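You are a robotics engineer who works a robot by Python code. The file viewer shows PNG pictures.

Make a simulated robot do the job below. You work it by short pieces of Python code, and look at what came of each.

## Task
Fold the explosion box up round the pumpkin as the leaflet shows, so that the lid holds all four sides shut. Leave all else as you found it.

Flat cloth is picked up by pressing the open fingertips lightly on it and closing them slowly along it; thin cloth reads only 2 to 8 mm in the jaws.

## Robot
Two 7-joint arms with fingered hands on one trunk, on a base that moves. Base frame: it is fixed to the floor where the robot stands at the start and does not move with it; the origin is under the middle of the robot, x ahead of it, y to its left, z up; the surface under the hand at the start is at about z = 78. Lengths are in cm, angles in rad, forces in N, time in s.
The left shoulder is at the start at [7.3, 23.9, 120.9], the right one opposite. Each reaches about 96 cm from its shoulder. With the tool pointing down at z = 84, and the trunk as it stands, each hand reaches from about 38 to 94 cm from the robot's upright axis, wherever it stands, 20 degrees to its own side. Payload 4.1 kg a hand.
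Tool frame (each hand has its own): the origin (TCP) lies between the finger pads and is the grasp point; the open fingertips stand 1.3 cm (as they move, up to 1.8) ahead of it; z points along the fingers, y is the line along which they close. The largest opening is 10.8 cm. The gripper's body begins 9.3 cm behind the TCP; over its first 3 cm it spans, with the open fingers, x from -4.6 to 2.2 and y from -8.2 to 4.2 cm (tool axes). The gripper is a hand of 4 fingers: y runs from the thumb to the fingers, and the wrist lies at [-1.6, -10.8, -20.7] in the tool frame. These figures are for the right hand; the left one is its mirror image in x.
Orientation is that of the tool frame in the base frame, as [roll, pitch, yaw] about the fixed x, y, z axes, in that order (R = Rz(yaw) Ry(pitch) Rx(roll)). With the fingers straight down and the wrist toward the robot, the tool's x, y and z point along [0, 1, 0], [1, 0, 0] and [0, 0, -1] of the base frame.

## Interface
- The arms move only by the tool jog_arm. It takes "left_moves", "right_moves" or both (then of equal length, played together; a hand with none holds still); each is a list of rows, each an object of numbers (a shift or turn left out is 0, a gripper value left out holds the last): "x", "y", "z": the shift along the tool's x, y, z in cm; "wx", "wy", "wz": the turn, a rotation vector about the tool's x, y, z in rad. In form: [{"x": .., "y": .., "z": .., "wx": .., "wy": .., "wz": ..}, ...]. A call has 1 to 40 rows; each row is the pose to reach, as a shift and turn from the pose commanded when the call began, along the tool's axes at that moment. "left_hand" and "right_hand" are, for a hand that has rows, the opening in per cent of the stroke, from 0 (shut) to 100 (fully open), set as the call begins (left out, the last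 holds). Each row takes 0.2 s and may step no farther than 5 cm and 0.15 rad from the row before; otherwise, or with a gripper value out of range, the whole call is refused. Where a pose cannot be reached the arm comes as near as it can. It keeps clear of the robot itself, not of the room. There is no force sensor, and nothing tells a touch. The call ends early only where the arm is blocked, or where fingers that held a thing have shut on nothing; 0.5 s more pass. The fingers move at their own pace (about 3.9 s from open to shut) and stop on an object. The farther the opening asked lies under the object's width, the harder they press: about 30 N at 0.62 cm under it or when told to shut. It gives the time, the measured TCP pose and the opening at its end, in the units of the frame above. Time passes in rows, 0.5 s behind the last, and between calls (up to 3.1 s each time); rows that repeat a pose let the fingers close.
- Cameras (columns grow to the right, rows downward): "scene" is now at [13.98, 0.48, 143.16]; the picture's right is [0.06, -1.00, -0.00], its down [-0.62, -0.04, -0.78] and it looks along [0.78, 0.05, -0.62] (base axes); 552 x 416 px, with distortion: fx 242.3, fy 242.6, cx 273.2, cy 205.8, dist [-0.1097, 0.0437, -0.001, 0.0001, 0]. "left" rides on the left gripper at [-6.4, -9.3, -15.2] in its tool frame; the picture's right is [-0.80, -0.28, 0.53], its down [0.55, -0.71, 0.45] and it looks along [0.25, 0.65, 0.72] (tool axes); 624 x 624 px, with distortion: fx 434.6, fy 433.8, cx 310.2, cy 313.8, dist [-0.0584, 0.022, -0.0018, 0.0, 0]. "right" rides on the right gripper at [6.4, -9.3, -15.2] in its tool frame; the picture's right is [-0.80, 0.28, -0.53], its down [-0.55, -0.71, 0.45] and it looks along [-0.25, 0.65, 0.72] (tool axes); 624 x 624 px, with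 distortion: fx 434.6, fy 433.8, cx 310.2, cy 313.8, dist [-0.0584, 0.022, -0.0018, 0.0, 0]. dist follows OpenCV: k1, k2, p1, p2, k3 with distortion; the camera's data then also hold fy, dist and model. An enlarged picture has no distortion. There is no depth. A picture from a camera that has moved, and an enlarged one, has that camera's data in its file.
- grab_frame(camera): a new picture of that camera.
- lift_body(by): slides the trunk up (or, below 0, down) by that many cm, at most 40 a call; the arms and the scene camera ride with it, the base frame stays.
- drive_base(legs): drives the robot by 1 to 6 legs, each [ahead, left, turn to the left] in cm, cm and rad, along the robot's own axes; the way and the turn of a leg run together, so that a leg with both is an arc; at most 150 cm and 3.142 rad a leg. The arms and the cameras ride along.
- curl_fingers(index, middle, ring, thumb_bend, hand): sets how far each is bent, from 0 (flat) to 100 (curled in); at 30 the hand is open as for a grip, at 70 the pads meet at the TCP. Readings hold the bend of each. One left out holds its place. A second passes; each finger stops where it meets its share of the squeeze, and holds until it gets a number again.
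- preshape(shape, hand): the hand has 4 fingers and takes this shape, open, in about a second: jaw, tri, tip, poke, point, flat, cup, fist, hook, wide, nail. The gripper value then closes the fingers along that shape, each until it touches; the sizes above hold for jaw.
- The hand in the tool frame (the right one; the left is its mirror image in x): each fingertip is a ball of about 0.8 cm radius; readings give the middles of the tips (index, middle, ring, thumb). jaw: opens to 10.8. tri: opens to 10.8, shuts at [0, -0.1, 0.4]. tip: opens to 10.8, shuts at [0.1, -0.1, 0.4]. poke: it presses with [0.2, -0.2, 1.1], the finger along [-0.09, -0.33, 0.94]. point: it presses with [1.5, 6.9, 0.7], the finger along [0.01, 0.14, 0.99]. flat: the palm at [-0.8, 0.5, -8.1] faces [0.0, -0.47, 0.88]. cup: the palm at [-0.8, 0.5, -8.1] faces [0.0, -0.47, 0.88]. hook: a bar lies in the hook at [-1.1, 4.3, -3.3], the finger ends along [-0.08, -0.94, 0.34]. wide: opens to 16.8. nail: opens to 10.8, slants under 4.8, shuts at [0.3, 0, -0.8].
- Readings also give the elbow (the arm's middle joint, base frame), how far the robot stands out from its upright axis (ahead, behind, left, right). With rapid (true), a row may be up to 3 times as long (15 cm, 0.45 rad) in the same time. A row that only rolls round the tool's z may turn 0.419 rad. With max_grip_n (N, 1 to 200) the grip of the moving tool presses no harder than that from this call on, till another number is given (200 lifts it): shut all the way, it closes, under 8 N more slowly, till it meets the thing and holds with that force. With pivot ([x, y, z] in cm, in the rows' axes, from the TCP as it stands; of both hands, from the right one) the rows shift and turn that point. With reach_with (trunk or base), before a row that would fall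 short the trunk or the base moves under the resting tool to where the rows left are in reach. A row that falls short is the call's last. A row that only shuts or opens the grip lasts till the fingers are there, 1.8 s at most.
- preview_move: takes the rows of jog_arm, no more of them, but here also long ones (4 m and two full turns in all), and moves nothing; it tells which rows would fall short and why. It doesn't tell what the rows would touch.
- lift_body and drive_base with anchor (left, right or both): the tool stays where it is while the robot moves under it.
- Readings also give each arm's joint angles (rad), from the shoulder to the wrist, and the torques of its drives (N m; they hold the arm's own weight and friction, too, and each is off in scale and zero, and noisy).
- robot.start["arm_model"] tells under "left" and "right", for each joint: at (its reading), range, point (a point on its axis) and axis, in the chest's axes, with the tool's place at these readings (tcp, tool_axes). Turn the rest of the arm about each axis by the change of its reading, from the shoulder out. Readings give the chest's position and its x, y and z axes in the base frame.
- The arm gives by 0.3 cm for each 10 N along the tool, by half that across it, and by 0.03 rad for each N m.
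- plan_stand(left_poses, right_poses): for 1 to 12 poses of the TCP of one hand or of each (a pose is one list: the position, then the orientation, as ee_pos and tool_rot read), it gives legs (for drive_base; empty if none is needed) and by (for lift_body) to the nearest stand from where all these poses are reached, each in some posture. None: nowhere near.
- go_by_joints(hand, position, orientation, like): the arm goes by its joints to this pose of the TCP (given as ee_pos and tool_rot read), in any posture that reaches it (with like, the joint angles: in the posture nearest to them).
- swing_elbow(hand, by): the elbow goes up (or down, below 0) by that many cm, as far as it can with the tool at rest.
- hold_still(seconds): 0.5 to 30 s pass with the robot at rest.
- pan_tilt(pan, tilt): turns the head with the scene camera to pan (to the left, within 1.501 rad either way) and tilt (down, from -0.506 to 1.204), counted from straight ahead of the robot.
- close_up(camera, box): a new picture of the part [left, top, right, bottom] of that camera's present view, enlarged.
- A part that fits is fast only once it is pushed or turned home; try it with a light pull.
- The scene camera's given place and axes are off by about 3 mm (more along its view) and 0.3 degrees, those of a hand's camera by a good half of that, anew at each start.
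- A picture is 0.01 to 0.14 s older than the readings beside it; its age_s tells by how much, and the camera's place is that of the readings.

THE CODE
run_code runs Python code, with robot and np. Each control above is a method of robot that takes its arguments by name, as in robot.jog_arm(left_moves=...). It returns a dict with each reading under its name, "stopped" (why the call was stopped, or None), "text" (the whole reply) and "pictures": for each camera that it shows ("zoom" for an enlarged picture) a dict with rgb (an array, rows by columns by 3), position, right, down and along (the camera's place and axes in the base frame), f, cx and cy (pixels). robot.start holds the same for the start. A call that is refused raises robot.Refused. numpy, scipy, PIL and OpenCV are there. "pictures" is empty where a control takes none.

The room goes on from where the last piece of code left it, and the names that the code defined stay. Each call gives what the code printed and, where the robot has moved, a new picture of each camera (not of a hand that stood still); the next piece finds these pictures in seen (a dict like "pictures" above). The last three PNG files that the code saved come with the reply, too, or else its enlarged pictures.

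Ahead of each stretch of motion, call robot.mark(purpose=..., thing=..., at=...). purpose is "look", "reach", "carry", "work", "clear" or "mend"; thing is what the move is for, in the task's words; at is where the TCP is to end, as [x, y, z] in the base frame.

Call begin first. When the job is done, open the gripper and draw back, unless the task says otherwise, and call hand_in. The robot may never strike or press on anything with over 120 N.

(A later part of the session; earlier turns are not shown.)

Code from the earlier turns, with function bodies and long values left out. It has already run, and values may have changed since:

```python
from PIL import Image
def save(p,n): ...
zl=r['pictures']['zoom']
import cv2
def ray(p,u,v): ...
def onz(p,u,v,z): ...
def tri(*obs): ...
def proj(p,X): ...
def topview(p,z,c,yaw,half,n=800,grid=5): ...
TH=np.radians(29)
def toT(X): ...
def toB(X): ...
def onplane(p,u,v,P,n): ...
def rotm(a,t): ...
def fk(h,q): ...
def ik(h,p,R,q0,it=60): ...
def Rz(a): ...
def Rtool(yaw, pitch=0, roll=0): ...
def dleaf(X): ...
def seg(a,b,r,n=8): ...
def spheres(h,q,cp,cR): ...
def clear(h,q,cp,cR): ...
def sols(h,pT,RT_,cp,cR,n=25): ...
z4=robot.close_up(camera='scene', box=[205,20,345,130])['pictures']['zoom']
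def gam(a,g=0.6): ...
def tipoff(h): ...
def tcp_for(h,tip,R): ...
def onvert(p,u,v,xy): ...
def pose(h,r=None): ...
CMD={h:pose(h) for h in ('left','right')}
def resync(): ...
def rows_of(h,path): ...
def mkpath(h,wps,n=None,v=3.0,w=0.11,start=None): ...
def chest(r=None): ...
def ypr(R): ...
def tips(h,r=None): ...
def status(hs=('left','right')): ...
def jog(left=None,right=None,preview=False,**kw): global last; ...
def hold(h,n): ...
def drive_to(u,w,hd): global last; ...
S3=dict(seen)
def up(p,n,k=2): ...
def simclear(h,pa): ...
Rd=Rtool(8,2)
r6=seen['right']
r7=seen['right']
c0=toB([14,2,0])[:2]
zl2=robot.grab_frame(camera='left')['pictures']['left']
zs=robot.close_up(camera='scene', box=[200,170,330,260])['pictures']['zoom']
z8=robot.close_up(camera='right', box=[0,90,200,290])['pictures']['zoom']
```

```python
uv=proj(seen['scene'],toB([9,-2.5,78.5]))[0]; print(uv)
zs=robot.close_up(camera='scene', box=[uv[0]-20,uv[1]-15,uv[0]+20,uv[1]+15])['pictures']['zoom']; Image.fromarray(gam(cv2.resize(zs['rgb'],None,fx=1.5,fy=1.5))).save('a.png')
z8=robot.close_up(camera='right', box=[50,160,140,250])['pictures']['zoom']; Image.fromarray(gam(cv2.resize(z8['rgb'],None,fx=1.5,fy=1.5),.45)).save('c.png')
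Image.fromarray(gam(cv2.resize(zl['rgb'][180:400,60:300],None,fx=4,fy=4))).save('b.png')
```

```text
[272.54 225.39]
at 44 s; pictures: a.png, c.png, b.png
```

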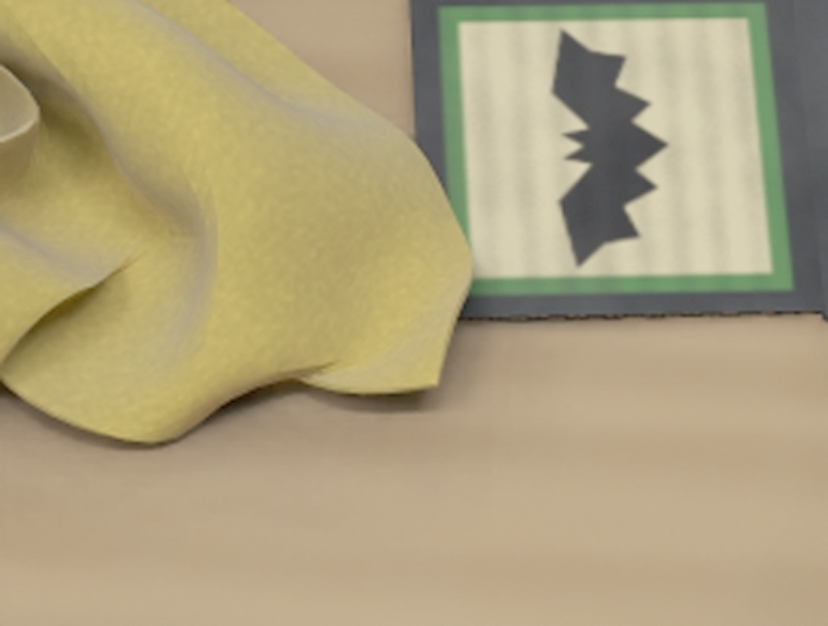

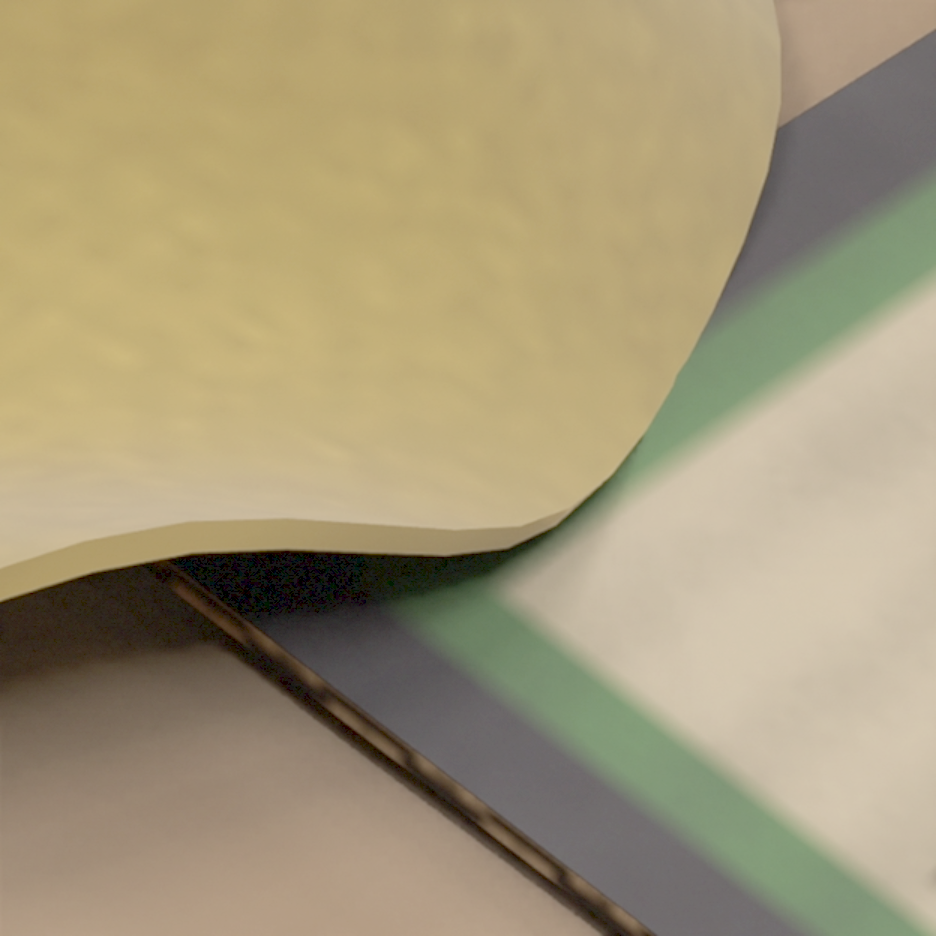

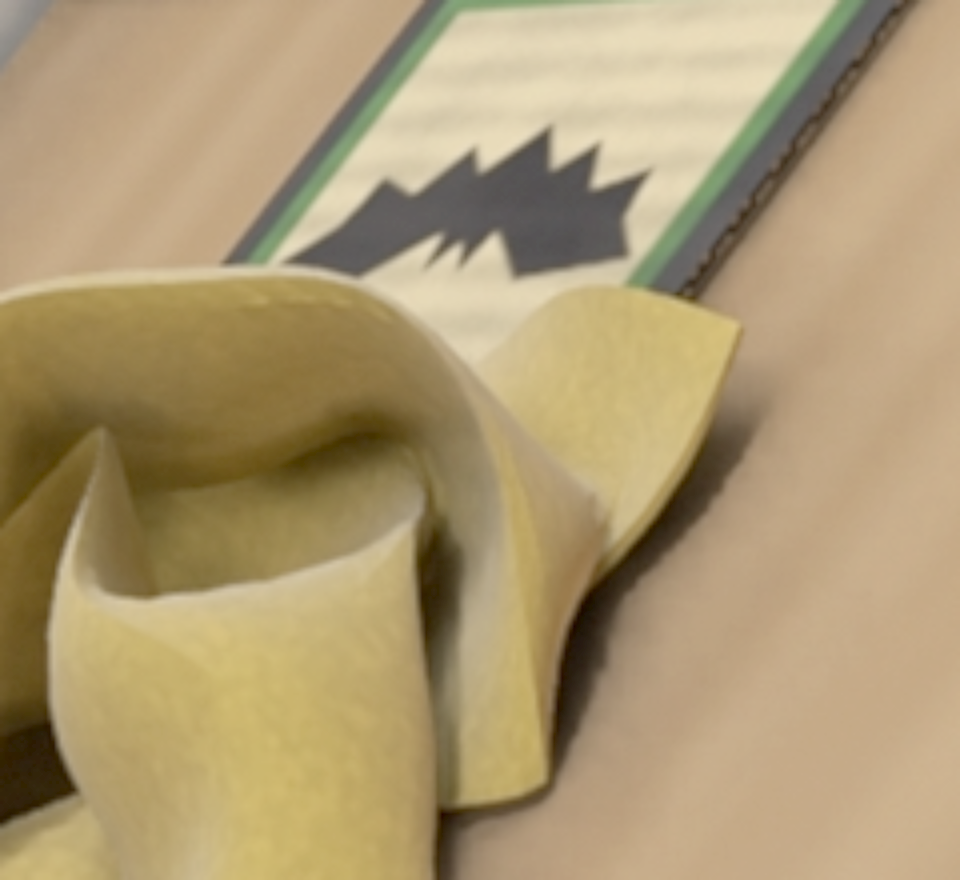

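```python
Rc=Rtool(-35,0)
robot.mark(purpose='mend',thing='yellow cloth caught on the box',at=list(toB([10.5,1.8,81.1])))
pa=mkpath('left',[([8,3.5,89],Rc),([10.5,1.8,84.5],Rc),([10.5,1.8,81.1],Rc)],v=2.4)
r=jog(left=pa,preview=True)
if 'every row is in reach' in r['text']:
    jog(left=pa); status()
```

```text
every row is in reach
left fingertips at the last pose, as now bent (base frame): [[89.2, 5.3, 80.7], [89.3, 7.3, 80.7], [86.2, 9.3, 88.2], [83.3, 7.2, 80.8]]
t 48.4 stopped None chest [-58.48  -3.28 140.97] head 0.5
left p [10.58  1.73 81.1 ] err [ 0.08 -0.07  0.  ] ypr [-34.89   0.15   0.  ] w 4.34 tri [54.0, 55.0, 100.0, 53.0] 
   q [ 0.59  0.16 -0.73  1.04  0.48 -0.74  0.08] elbow [-27.94  22.68 110.65] clr leaf 43.0 wall 12.1 
   tips [[-0.98, 2.89, 0.36], [1.02, 2.81, 0.39], [2.74, -0.38, -7.12], [0.34, -3.02, 0.34]] tq [19.41, 1.09, 4.89, 7.72, -1.03, 0.69, 0.02]
right p [  8.34 -15.92  79.47] err [-0.06  0.08  0.22] ypr [8.02 1.75 0.06] w 3.54 jaw [56.0, 56.0, 56.0, 57.0] 
   q [ 0.49  0.35 -0.93  1.18  0.07 -0.76  0.96] elbow [-30.76 -35.6  109.49] clr leaf 17.2 wall 14.9 
   tips [[0.78, 2.62, 0.5], [-0.95, 2.62, 0.45], [-2.68, 2.65, -0.03], [-0.23, -2.62, 0.24]] tq [14.91, 4.34, 3.06, 4.34, -0.63, 0.02, 0.0]
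at 48 s; pictures: scene, left
```

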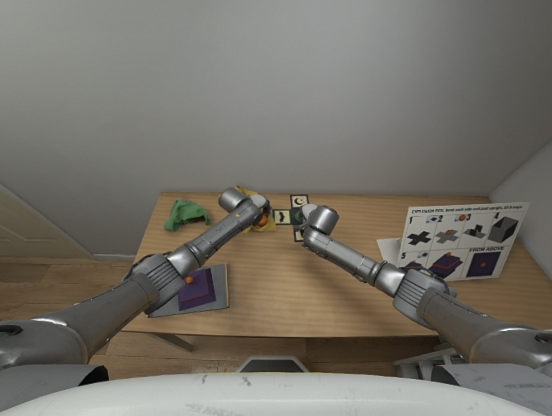

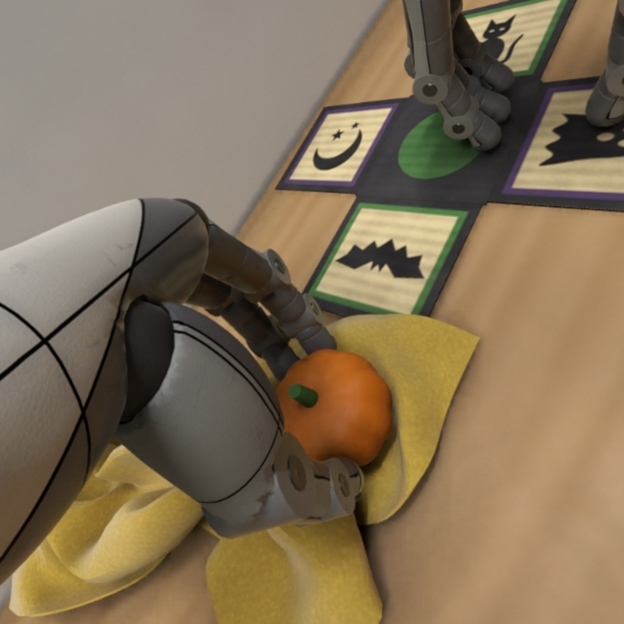

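```python
zn=robot.close_up(camera='left', box=[415,60,519,164])['pictures']['zoom']; Image.fromarray(gam(cv2.resize(zn['rgb'],None,fx=1.5,fy=1.5))).save('a.png')
print(proj(zn,toB(tips('right')))*1.5)
pr=hold('right',1)+mkpath('right',[([8.4,-19,79.25],Rd)],n=4)
jog(left=[(np.array([10.5,1.8,80.95]),Rc)]*5,right=pr); status()
```

```text
[[ 616.06  707.97]
 [ 693.59  488.23]
 [ 751.14  220.25]
 [1667.95  425.58]]
t 50.0 stopped None chest [-58.48  -3.29 140.97] head 0.5
left p [10.53  1.63 80.95] err [ 0.03 -0.17  0.  ] ypr [-34.89   0.15   0.  ] w 4.37 tri [54.0, 56.0, 100.0, 53.0] 
   q [ 0.59  0.16 -0.73  1.03  0.47 -0.73  0.08] elbow [-28.08  22.7  110.55] clr leaf 43.0 wall 12.1 
   tips [[-0.98, 2.89, 0.36], [1.0, 2.75, 0.35], [2.74, -0.38, -7.12], [0.34, -3.02, 0.34]] tq [19.08, 0.52, 4.52, 7.53, -0.98, 0.69, -0.04]
right p [  8.35 -18.97  79.58] err [-0.05  0.03  0.33] ypr [8.02 1.87 0.06] w 3.72 jaw [56.0, 56.0, 56.0, 56.0] 
   q [ 0.48  0.4  -0.92  1.21  0.1  -0.73  0.93] elbow [-31.57 -38.25 109.83] clr leaf 16.2 wall 15.0 
   tips [[0.78, 2.62, 0.5], [-0.95, 2.62, 0.45], [-2.68, 2.65, -0.03], [-0.15, -2.78, 0.29]] tq [14.78, 6.24, 3.93, 3.94, -0.97, -0.29, -0.12]
at 50 s; pictures: scene, right, a.png
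```

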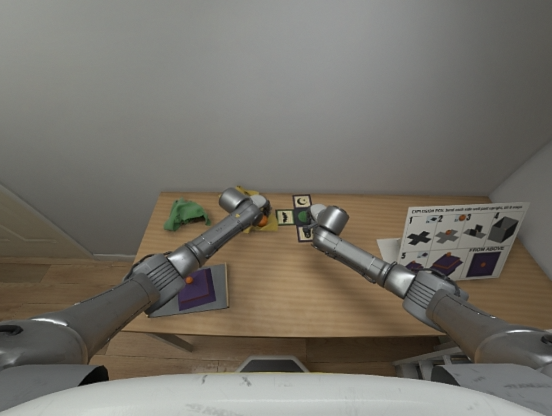

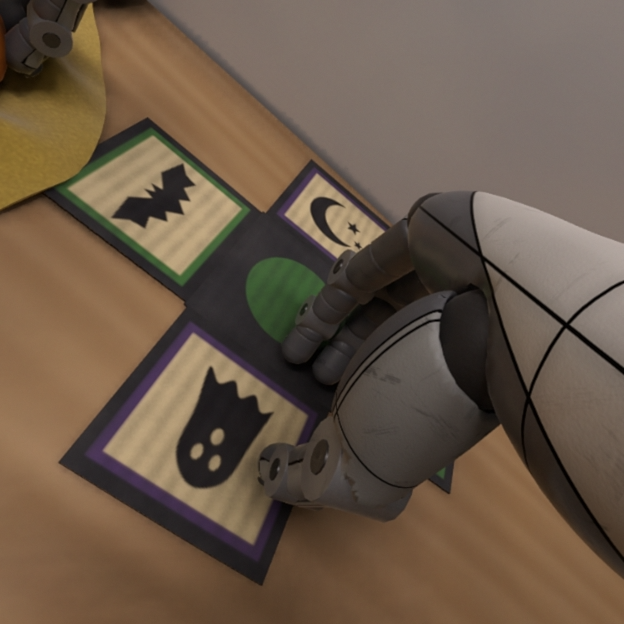

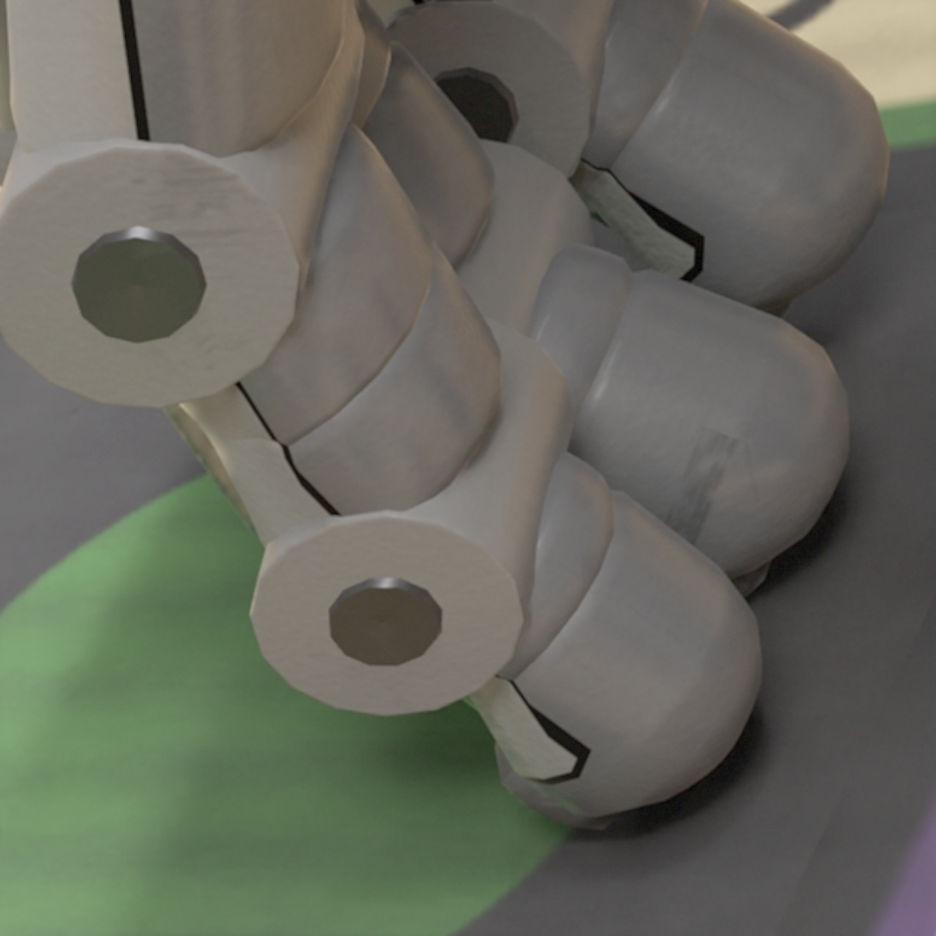

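```python
l8=robot.grab_frame(camera='left')['pictures']['left']; save(l8,'a.png')
zn=robot.close_up(camera='left', box=[330,220,510,400])['pictures']['zoom']; Image.fromarray(gam(cv2.resize(zn['rgb'],None,fx=1.5,fy=1.5))).save('b.png')
zs=robot.close_up(camera='scene', box=[200,170,330,260])['pictures']['zoom']
Image.fromarray(np.hstack([topview(z4,78.3,c0,TH,22,600),topview(zs,78.3,c0,TH,22,600)])).save('c.png')
```

```text
at 50 s; pictures: a.png, b.png, c.png
```

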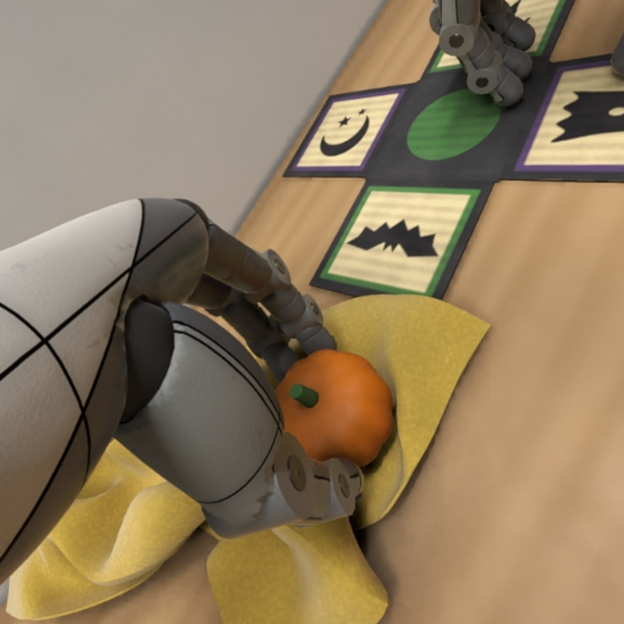

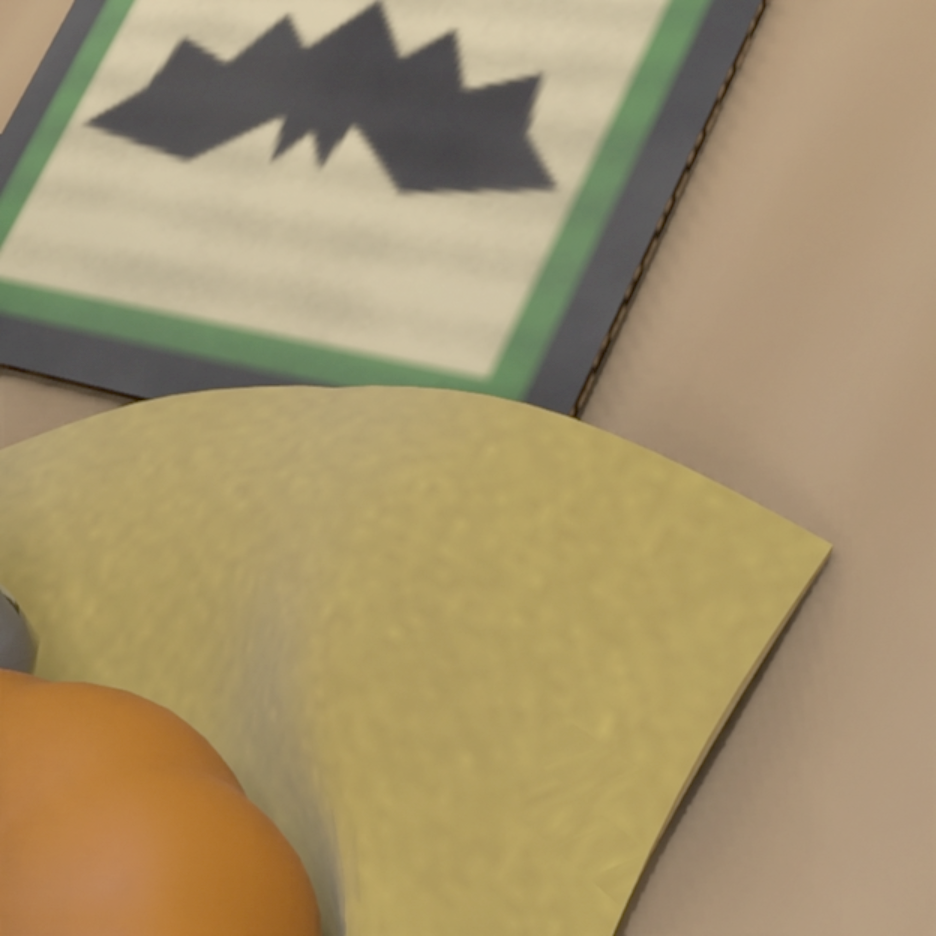

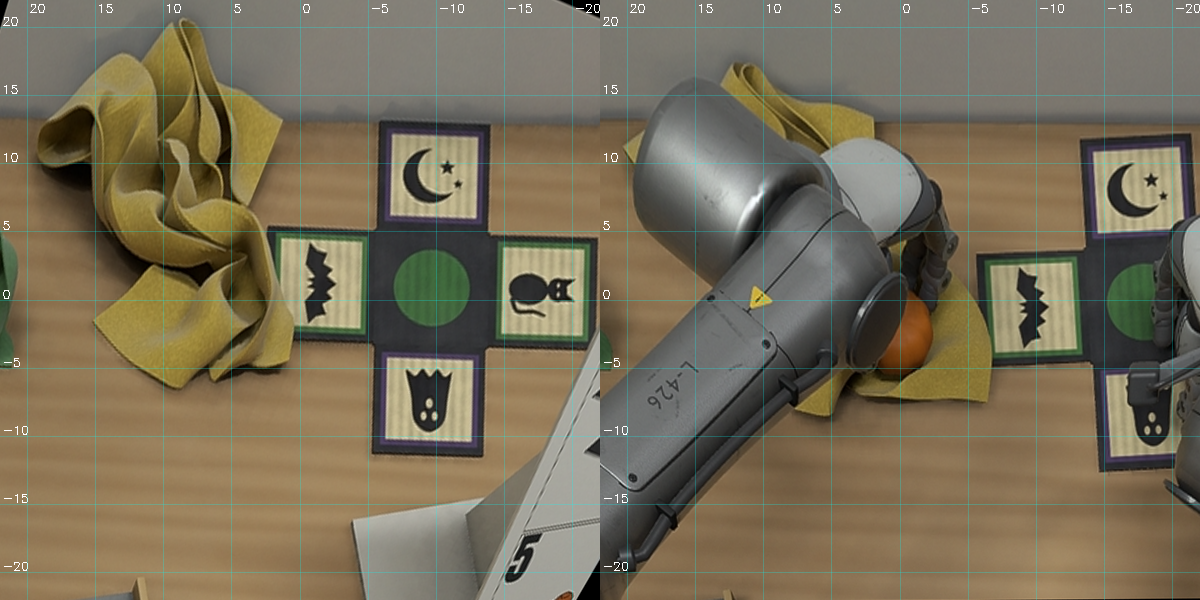

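```python
pa=[(np.array([10.5,1.8,80.65]),Rc)]*2+mkpath('left',[([11.3,4.8,80.65],Rc)],n=5,start=(np.array([10.5,1.8,80.65]),Rc))
jog(left=pa); status(['left'])
```

```text
t 51.9 stopped None chest [-58.5   -3.28 140.97] head 0.5
left p [11.41  4.58 80.63] err [ 0.11 -0.22 -0.02] ypr [-34.89   0.15   0.  ] w 4.32 tri [54.0, 56.0, 100.0, 54.0] 
   q [ 0.6   0.2  -0.73  1.01  0.55 -0.71  0.02] elbow [-27.5   23.99 110.93] clr leaf 45.8 wall 11.2 
   tips [[-0.98, 2.89, 0.36], [1.0, 2.75, 0.35], [2.74, -0.38, -7.12], [0.34, -3.02, 0.34]] tq [18.24, 2.21, 4.52, 6.67, -0.77, 0.36, -0.08]
at 52 s; pictures: scene, left
```

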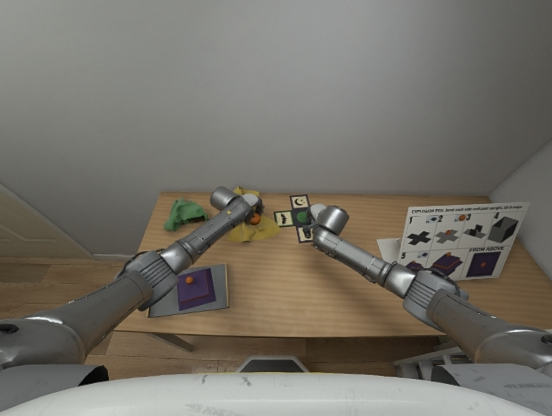

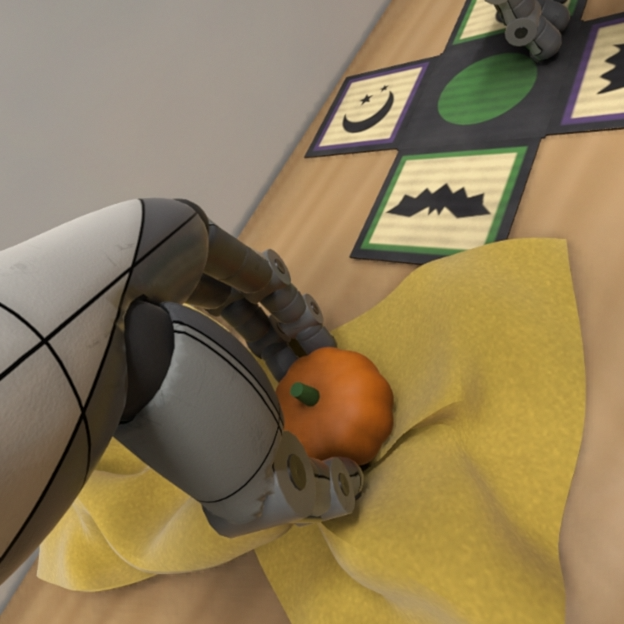

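```python
zs=robot.close_up(camera='scene', box=[200,170,330,260])['pictures']['zoom']
Image.fromarray(np.hstack([topview(z4,78.3,c0,TH,22,600),topview(zs,78.3,c0,TH,22,600)])).save('a.png')
zn=robot.close_up(camera='left', box=[400,190,540,330])['pictures']['zoom']
z8=robot.close_up(camera='right', box=[0,110,140,250])['pictures']['zoom']
Image.fromarray(gam(np.hstack([zn['rgb'],z8['rgb']]))).save('b.png')
save(robot.grab_frame(camera='right')['pictures']['right'],'c.png')
```

```text
at 57 s; pictures: a.png, b.png, c.png
```

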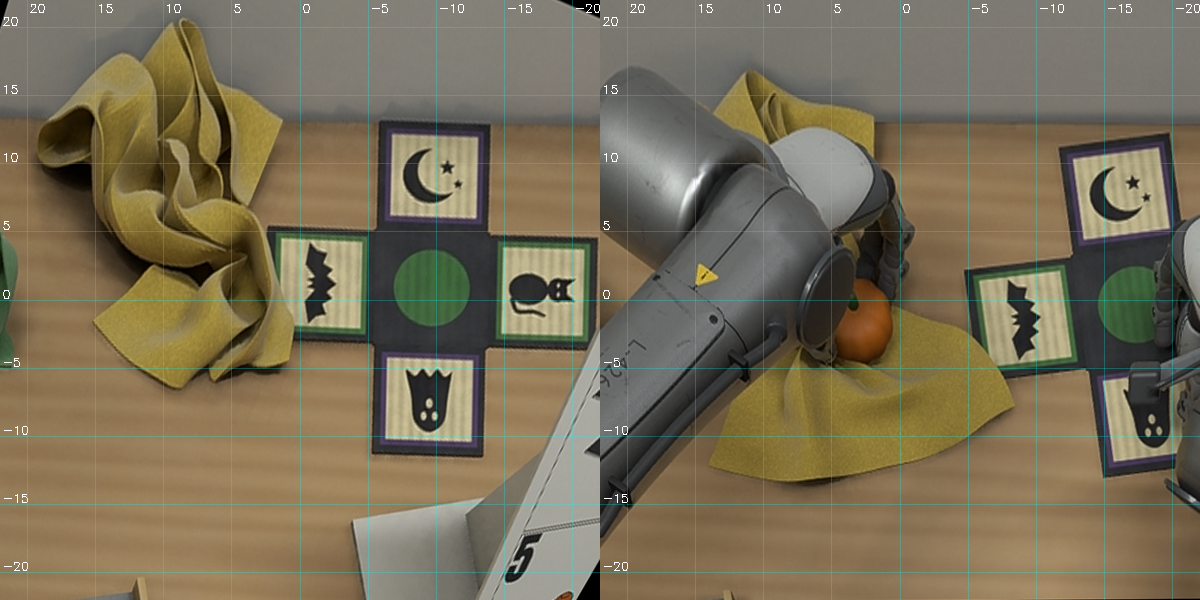

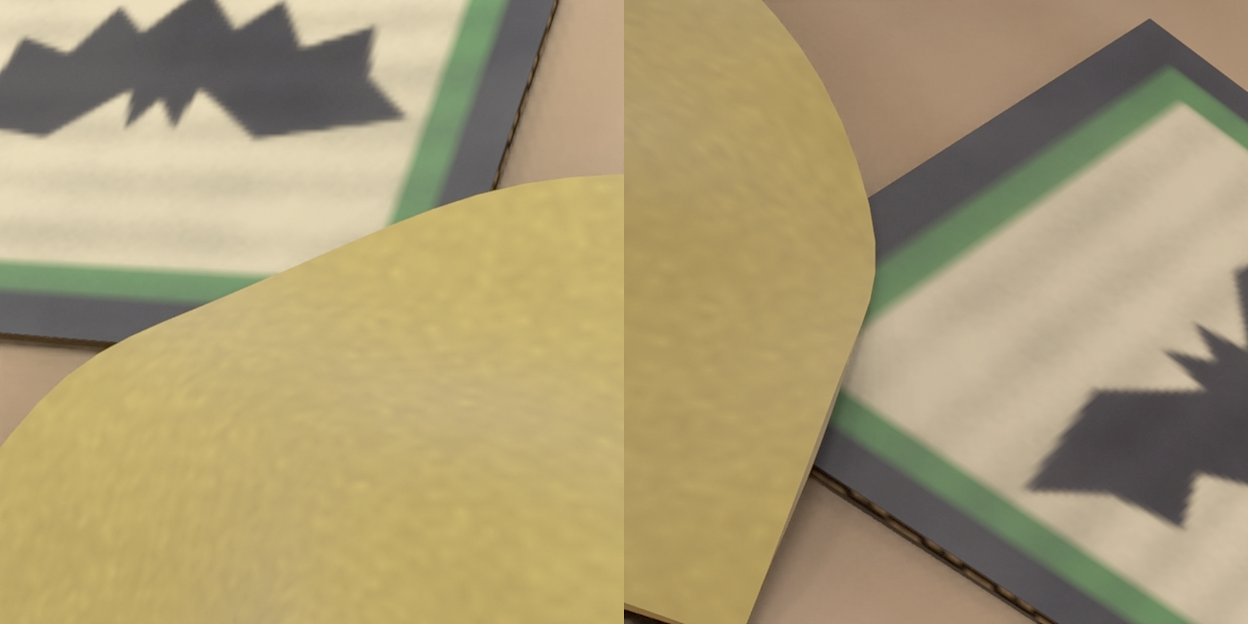

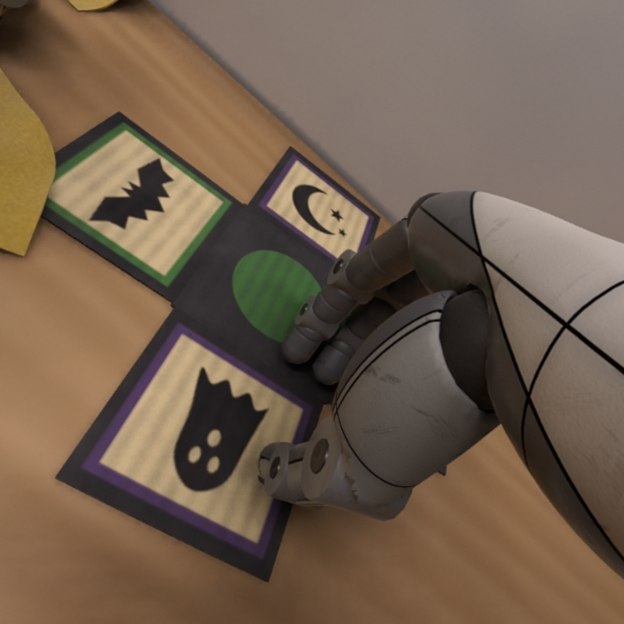

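```python
r9=robot.grab_frame(camera='right')['pictures']['right']
def boxfit(p,obs,z=78.3):
    M=np.array([m for m,_ in obs],float); Q=np.array([toT(onz(p,*uv,z))[:2] for _,uv in obs])
    m0,q0=M.mean(0),Q.mean(0); H=(M-m0).T@(Q-q0); a=np.arctan2(H[0,1]-H[1,0],H[0,0]+H[1,1]); R=Rz(a)[:2,:2]
    c=q0-R@m0; sc=np.sqrt(((Q-q0)**2).sum()/((M-m0)**2).sum())
    print('box',c,'yaw %.1f'%np.degrees(a),'scale %.3f'%sc,'res',np.linalg.norm(M@R.T+c-Q,axis=1)); return c,np.degrees(a)
HW,HL=4.11,12.3
bc,by=boxfit(r9,[((HW,HL),(119,112)),((HL,HW),(290,146)),((HL,-HW),(381,217)),((-HL,HW),(55,476)),((-HL,-HW),(269,582))])
robot.mark(purpose='carry',thing='pumpkin',at=list(toB([*bc,81])))
Rr=Rtool(5,10)
pl=mkpath('left',[([11.3,4.6,85.5],Rc),([11.5,-1,88],Rc)],n=9)
pr=mkpath('right',[([8.2,-19.3,82.5],Rd),([3,-30,89],Rr)],n=9)
jog(left=pl,right=pr); status()
jog(left=mkpath('left',[([*bc,85],Rc),([*bc,81],Rc)]),preview=True)
```

```text
box [ 13.61 -15.78] yaw 7.6 scale 0.998 res [0.05 0.13 0.04 0.04 0.03]
t 60.1 stopped None chest [-58.51  -3.55 140.81] head 0.5
left p [11.56 -1.28 88.05] err [ 0.06 -0.28  0.05] ypr [-34.89   0.03   0.  ] w 4.32 tri [54.0, 56.0, 100.0, 54.0] 
   q [ 0.64  0.18 -0.73  1.2   0.45 -0.9   0.18] elbow [-26.88  22.97 111.63] clr leaf 39.9 wall 11.1 
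   tips [[-0.98, 2.89, 0.36], [1.0, 2.75, 0.35], [2.74, -0.38, -7.12], [0.34, -3.02, 0.34]] tq [20.52, 0.75, 5.6, 8.11, -1.02, 0.72, -0.01]
right p [  2.83 -30.06  88.96] err [-0.17 -0.06 -0.04] ypr [ 5.1   9.95 -0.06] w 3.67 jaw [56.0, 56.0, 56.0, 56.0] 
   q [ 0.24  0.72 -0.78  1.72  0.01 -0.81  1.  ] elbow [-40.   -50.22 112.05] clr leaf 8.1 wall 21.7 
   tips [[0.78, 2.62, 0.5], [-0.95, 2.62, 0.45], [-2.68, 2.65, -0.03], [-0.26, -2.81, 0.26]] tq [12.65, 9.25, 5.85, 6.19, -1.4, 0.3, 0.13]
left hand would fall short: row 7, 8 (row 7: the arm is stretched; short by 1.5 cm and 0.0 rad; the last pose is in reach with the trunk moved by -15.0 cm; with reach_with the robot looks for a place from which the rows are in reach)
left fingertips at the last pose, as now bent (base frame): [[100.4, -8.6, 80.7], [100.4, -6.6, 80.7], [97.5, -4.6, 88.2], [94.6, -6.7, 80.7]]
at 60 s; pictures: scene, right, left
```

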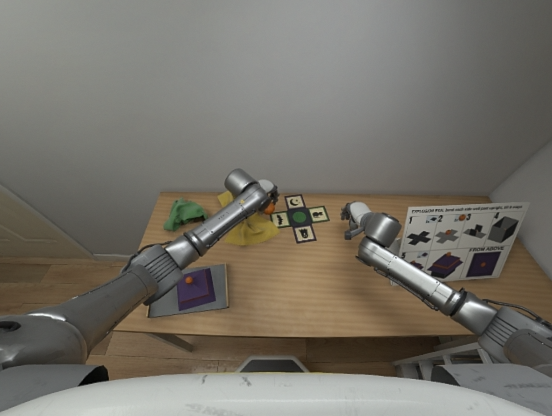

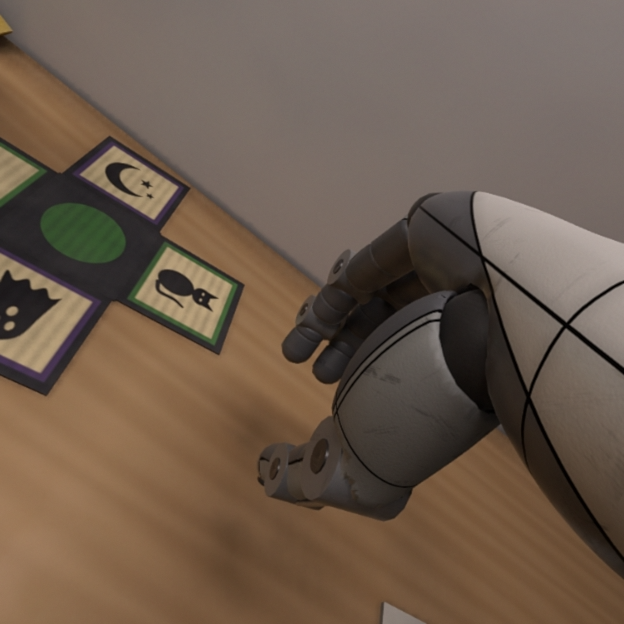

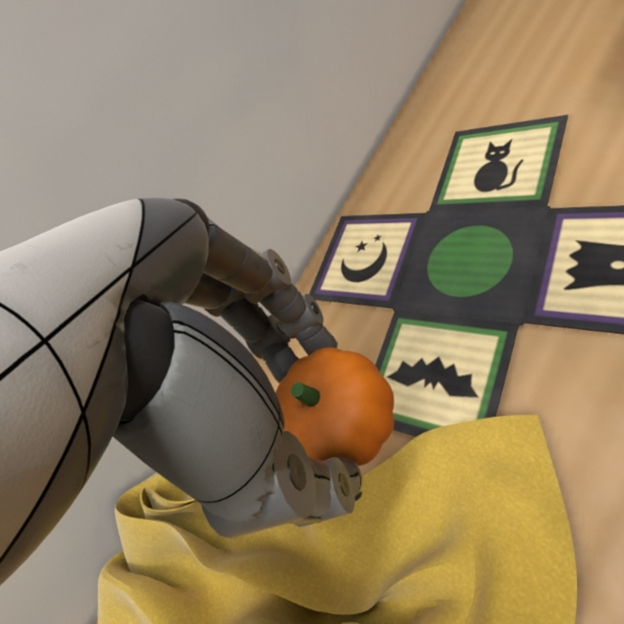

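```python
bc,by=boxfit(seen['left'],[((HW,-HL),(455,131)),((-HW,-HL),(568,114)),((HL,-HW),(341,216)),((HL,HW),(308,299))])
bc2,by2=boxfit(seen['right'],[((HW,-HL),(245,285)),((-HW,-HL),(220,354)),((HL,-HW),(191,187)),((HL,HW),(109,135)),((-HL,-HW),(47,395))])
for a,b in [((455,131),(245,285)),((568,114),(220,354)),((341,216),(191,187))]: print(toT(tri((seen['left'],*a),(seen['right'],*b))[0]))
# pumpkin in the hand
p,R=pose('left'); X=toT(onz(seen['left'],335,406,p[2]-0.9)); off=X-p; print('pumpkin offset',off)
pt=np.r_[(bc+bc2)/2-off[:2],88]
jog(left=mkpath('left',[(pt,Rc)],v=2.5))
last=robot.lift_body(by=-5.5); resync(); status()
```

```text
box [ 13.58 -14.56] yaw 10.8 scale 0.999 res [0.05 0.06 0.05 0.06]
box [ 13.65 -14.2 ] yaw 10.3 scale 1.001 res [0.07 0.01 0.08 0.04 0.01]
[ 19.7  -25.6   78.51]
[ 11.65 -27.02  78.57]
[ 26.13 -16.14  78.61]
pumpkin offset [-0.15 -0.3  -0.9 ]
t 64.0 stopped None chest [-58.49  -3.47 135.42] head 0.5
left p [ 13.68 -14.17  82.58] err [0. 0. 0.] ypr [-34.83  -0.03   0.11] w 4.32 tri [54.0, 56.0, 100.0, 54.0] 
   q [ 0.89 -0.05 -0.93  0.76  0.48 -0.73  0.36] elbow [-22.49  11.76 111.77] clr leaf 27.8 wall 8.9 
   tips [[-0.98, 2.89, 0.36], [1.0, 2.75, 0.35], [2.74, -0.38, -7.12], [0.34, -3.02, 0.34]] tq [23.01, -1.97, 4.13, 6.75, -0.99, 0.77, -0.01]
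right p [  2.69 -29.97  83.64] err [0. 0. 0.] ypr [ 5.1  10.   -0.06] w 3.67 jaw [56.0, 56.0, 56.0, 56.0] 
   q [ 0.25  0.72 -0.79  1.72  0.   -0.81  1.01] elbow [-40.39 -50.66 106.72] clr leaf 7.8 wall 21.7 
   tips [[0.78, 2.62, 0.5], [-0.95, 2.62, 0.45], [-2.68, 2.65, -0.03], [-0.26, -2.81, 0.26]] tq [12.48, 9.52, 6.06, 6.28, -1.4, 0.38, 0.01]
at 64 s; pictures: scene, right, left
```

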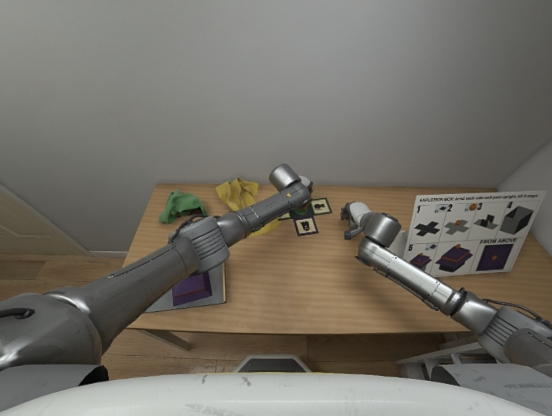

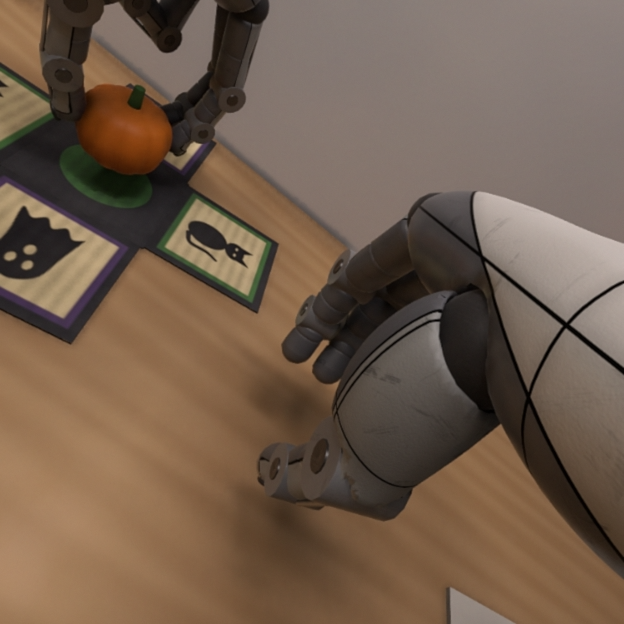

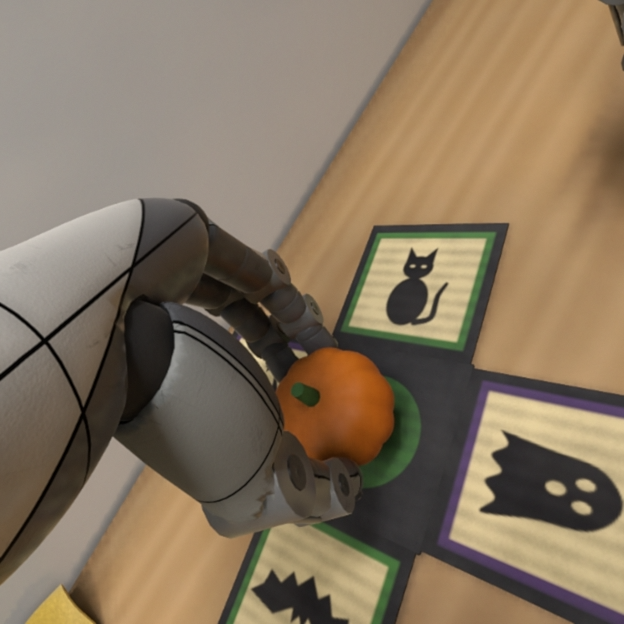

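```python
L=seen['left'];Rr_=seen['right']
bc,by=boxfit(L,[((HW,-HL),(374,225)),((-HW,-HL),(509,223)),((-4.26,-4.26),(474,366)),((-4.26,4.26),(420,554))])
bc2,by2=boxfit(Rr_,[((HW,-HL),(279,244)),((-HW,-HL),(258,313)),((HL,-HW),(215,143)),((-HL,-HW),(71,344))])
zq=robot.close_up(camera='right', box=[45,60,205,220])['pictures']['zoom']; save(zq,'a.png')
zq2=robot.close_up(camera='left', box=[265,330,425,490])['pictures']['zoom']; save(zq2,'b.png')
print(toT(tri((L,335,406),(Rr_,125,130))[0]), toT(tri((L,298,390),(Rr_,139,87))[0]))
zs=robot.close_up(camera='scene', box=[200,170,340,260])['pictures']['zoom']
Image.fromarray(topview(zs,78.3,c0,TH,30,800)).save('c.png')
```

```text
box [ 13.57 -14.47] yaw 10.4 scale 1.004 res [0.07 0.01 0.05 0.02]
box [ 13.34 -14.2 ] yaw 10.7 scale 0.993 res [0.05 0.04 0.16 0.1 ]
[ 13.06 -14.49  82.2 ] [ 13.04 -14.32  84.93]
at 64 s; pictures: a.png, b.png, c.png
```

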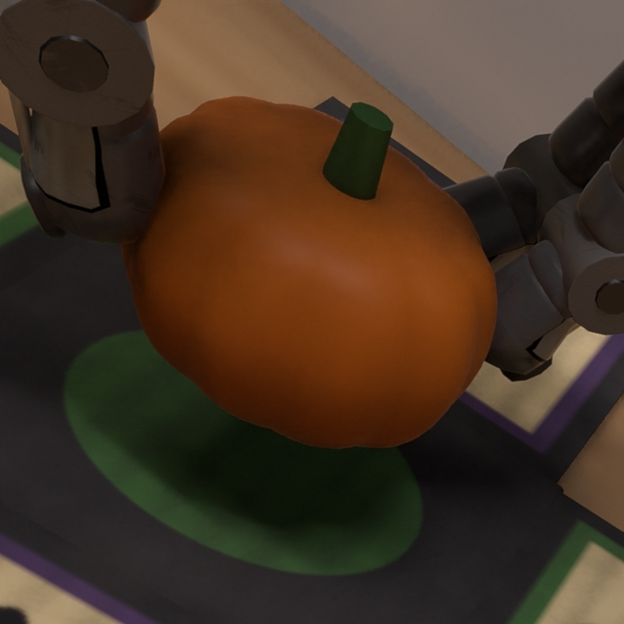

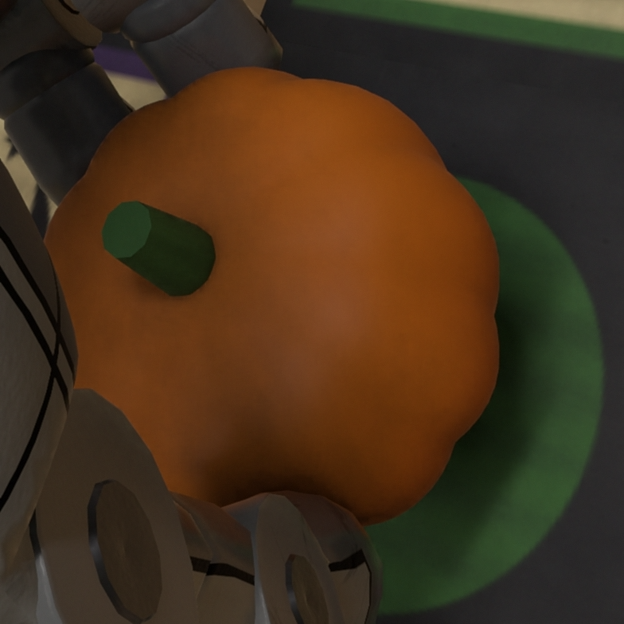

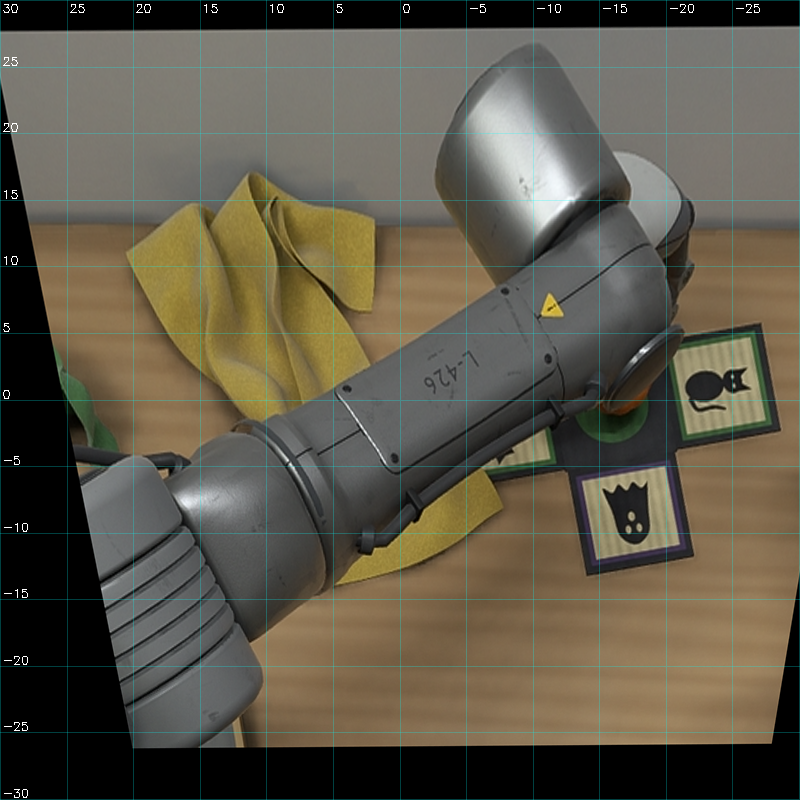

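```python
p0=CMD['left'][0]; pt=np.array([p0[0]+.25,p0[1]+.05,80.75])
jog(left=mkpath('left',[(pt,Rc)],n=4)); status(['left'])
robot.mark(purpose='clear',thing='pumpkin',at=list(toB([10,-1,87])))
jog(left=hold('left',1),left_hand=62)
jog(left=mkpath('left',[(pt+[0,0,5.5],Rc),([10.5,-1,87.5],Rtool(-20,0))],v=2.4)); 
last=robot.preshape(shape='point',hand='right'); status()
zs=robot.close_up(camera='scene', box=[200,170,340,260])['pictures']['zoom']
Image.fromarray(topview(zs,78.3,c0,TH,30,800)).save('c.png')
```

```text
t 65.3 stopped None chest [-58.52  -3.46 135.4 ] head 0.5
left p [ 14.04 -14.24  80.81] err [ 0.11 -0.12  0.06] ypr [-35.46   0.32  -0.34] w 4.32 tri [54.0, 56.0, 100.0, 54.0] 
   q [ 0.94 -0.05 -1.09  0.65  0.62 -0.61  0.39] elbow [-21.31  11.17 112.94] clr leaf 28.2 wall 8.6 
   tips [[-0.98, 2.89, 0.36], [1.0, 2.75, 0.35], [2.74, -0.38, -7.12], [0.34, -3.02, 0.34]] tq [21.98, -0.95, 4.25, 4.59, -0.85, 0.48, -0.02]
t 71.0 stopped None chest [-58.46  -3.34 135.3 ] head 0.5
left p [10.57 -1.14 87.4 ] err [ 0.07 -0.14 -0.1 ] ypr [-20.45   0.44   0.06] w 6.6 tri [45.0, 46.0, 95.0, 45.0] 
   q [ 0.72  0.34 -1.    1.41  0.34 -1.02  0.78] elbow [-24.17  27.84 109.19] clr leaf 37.4 wall 12.2 
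   tips [[-0.94, 4.11, 0.43], [1.05, 4.1, 0.4], [2.77, -0.67, -6.0], [0.39, -4.08, 0.36]] tq [21.0, 2.27, 7.9, 7.02, -1.36, 0.54, 0.0]
right p [  2.86 -29.96  83.56] err [ 0.17  0.01 -0.08] ypr [ 5.1  10.   -0.06] w 0.0 point [25.0, 96.0, 98.0, 96.0] 
   q [ 0.25  0.72 -0.79  1.72  0.   -0.81  1.01] elbow [-40.39 -50.66 106.72] clr leaf 7.8 wall 21.7 
   tips [[1.44, 7.22, -0.25], [-1.06, -0.91, -5.47], [-2.71, -1.14, -6.5], [1.17, 3.72, -3.02]] tq [12.82, 9.93, 6.23, 6.17, -1.35, 0.39, 0.1]
at 71 s; pictures: scene, right, left, c.png
```

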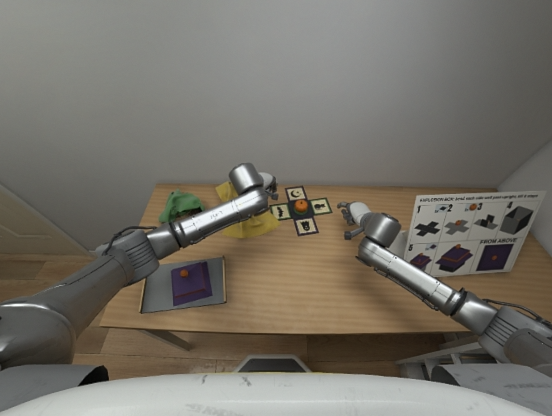

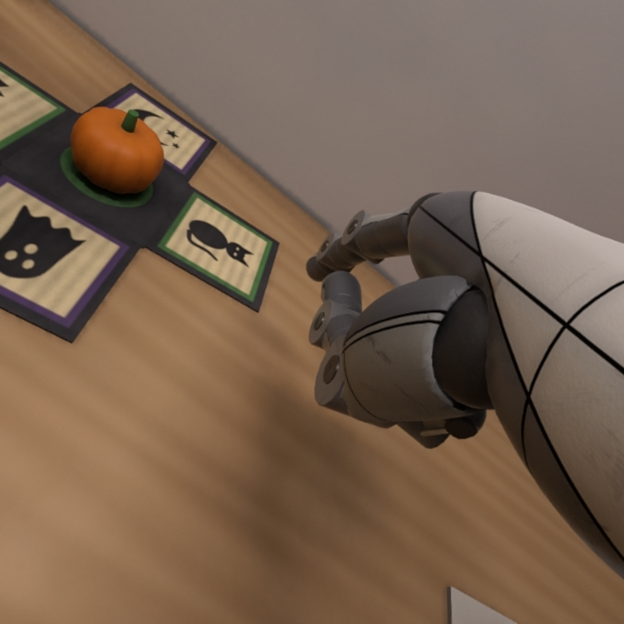

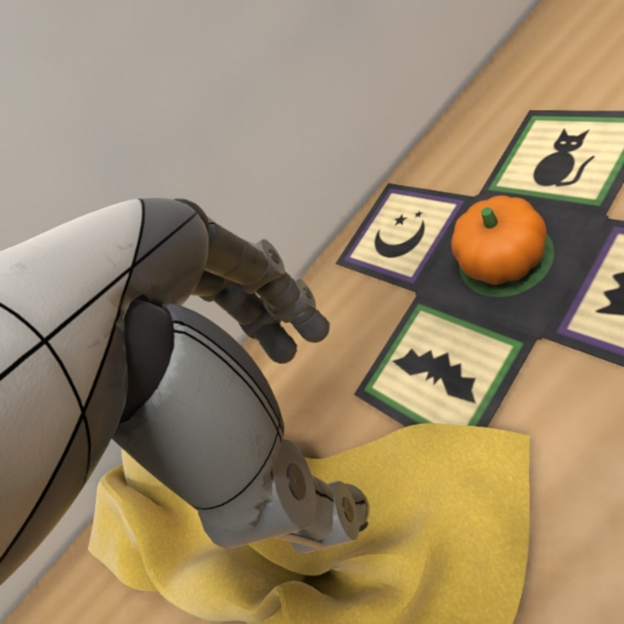

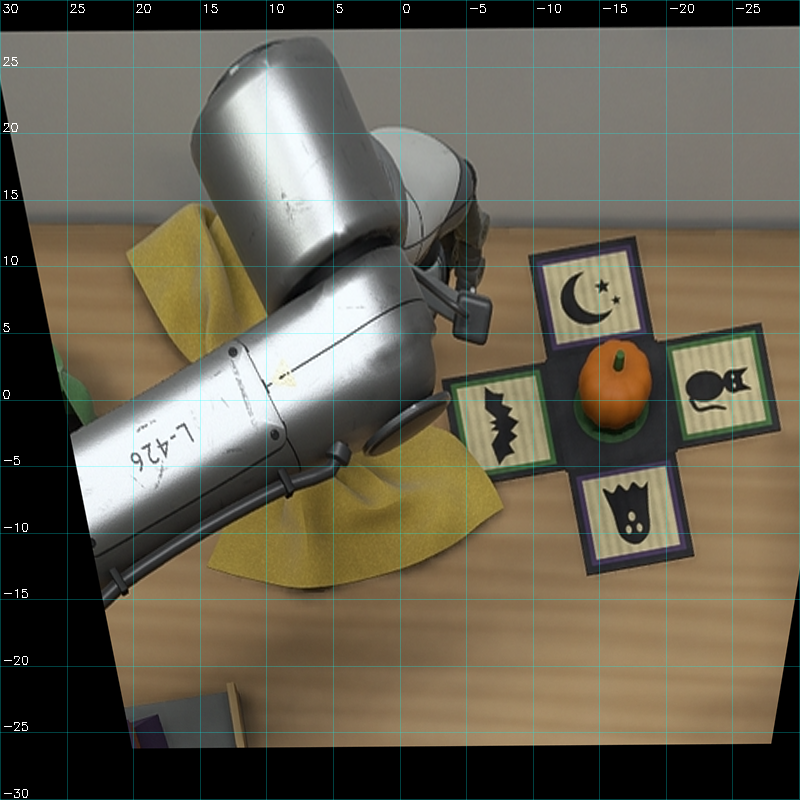

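```python
def tipT(h): return np.array(last[h+'_fingertips'][0])
def at_tip(h,tip,R,off=None): return (np.array(tip,float)-R@(tipT(h) if off is None else off),R)
robot.mark(purpose='mend',thing='yellow cloth caught on the box',at=list(toB([7,1.3,79.5])))
Rr=Rtool(8,0); Rk=Rtool(-20,1)
pr=mkpath('right',[at_tip('right',[14.7,-21.5,82],Rr),at_tip('right',[14.8,-21.3,78.75],Rr)],n=9)
pl=mkpath('left',[([7,1.3,83],Rk),([7,1.3,79.5],Rk)],n=9)
jog(left=pl,right=pr); status(); print(tips('right')[0])
```

```text
t 74.0 stopped None chest [-58.48  -3.37 135.33] head 0.5
left p [ 7.16  1.31 79.42] err [ 0.16  0.01 -0.08] ypr [-20.45   0.78   0.  ] w 6.6 tri [45.0, 46.0, 95.0, 45.0] 
   q [ 0.59  0.33 -1.02  1.33  0.21 -0.87  0.8 ] elbow [-28.06  28.55 105.76] clr leaf 40.0 wall 15.7 
   tips [[-0.94, 4.11, 0.43], [1.05, 4.1, 0.4], [2.77, -0.67, -6.0], [0.39, -4.08, 0.36]] tq [18.58, 1.49, 7.17, 7.29, -1.29, 0.47, 0.01]
right p [  7.92 -23.7   78.56] err [0.07 0.03 0.06] ypr [7.97 0.55 0.29] w 10.35 point [28.0, 99.0, 100.0, 99.0] 
   q [ 0.47  0.55 -0.9   1.41  0.23 -0.83  0.87] elbow [-31.69 -43.45 106.26] clr leaf 11.5 wall 15.0 
   tips [[1.53, 6.82, 0.01], [-1.05, -0.7, -6.1], [-2.66, -1.06, -6.8], [1.02, 3.5, -2.98]] tq [14.57, 6.63, 4.85, 4.87, -0.81, 0.18, 0.06]
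[ 14.46 -21.24  78.62]
at 74 s; pictures: scene, right, left
```

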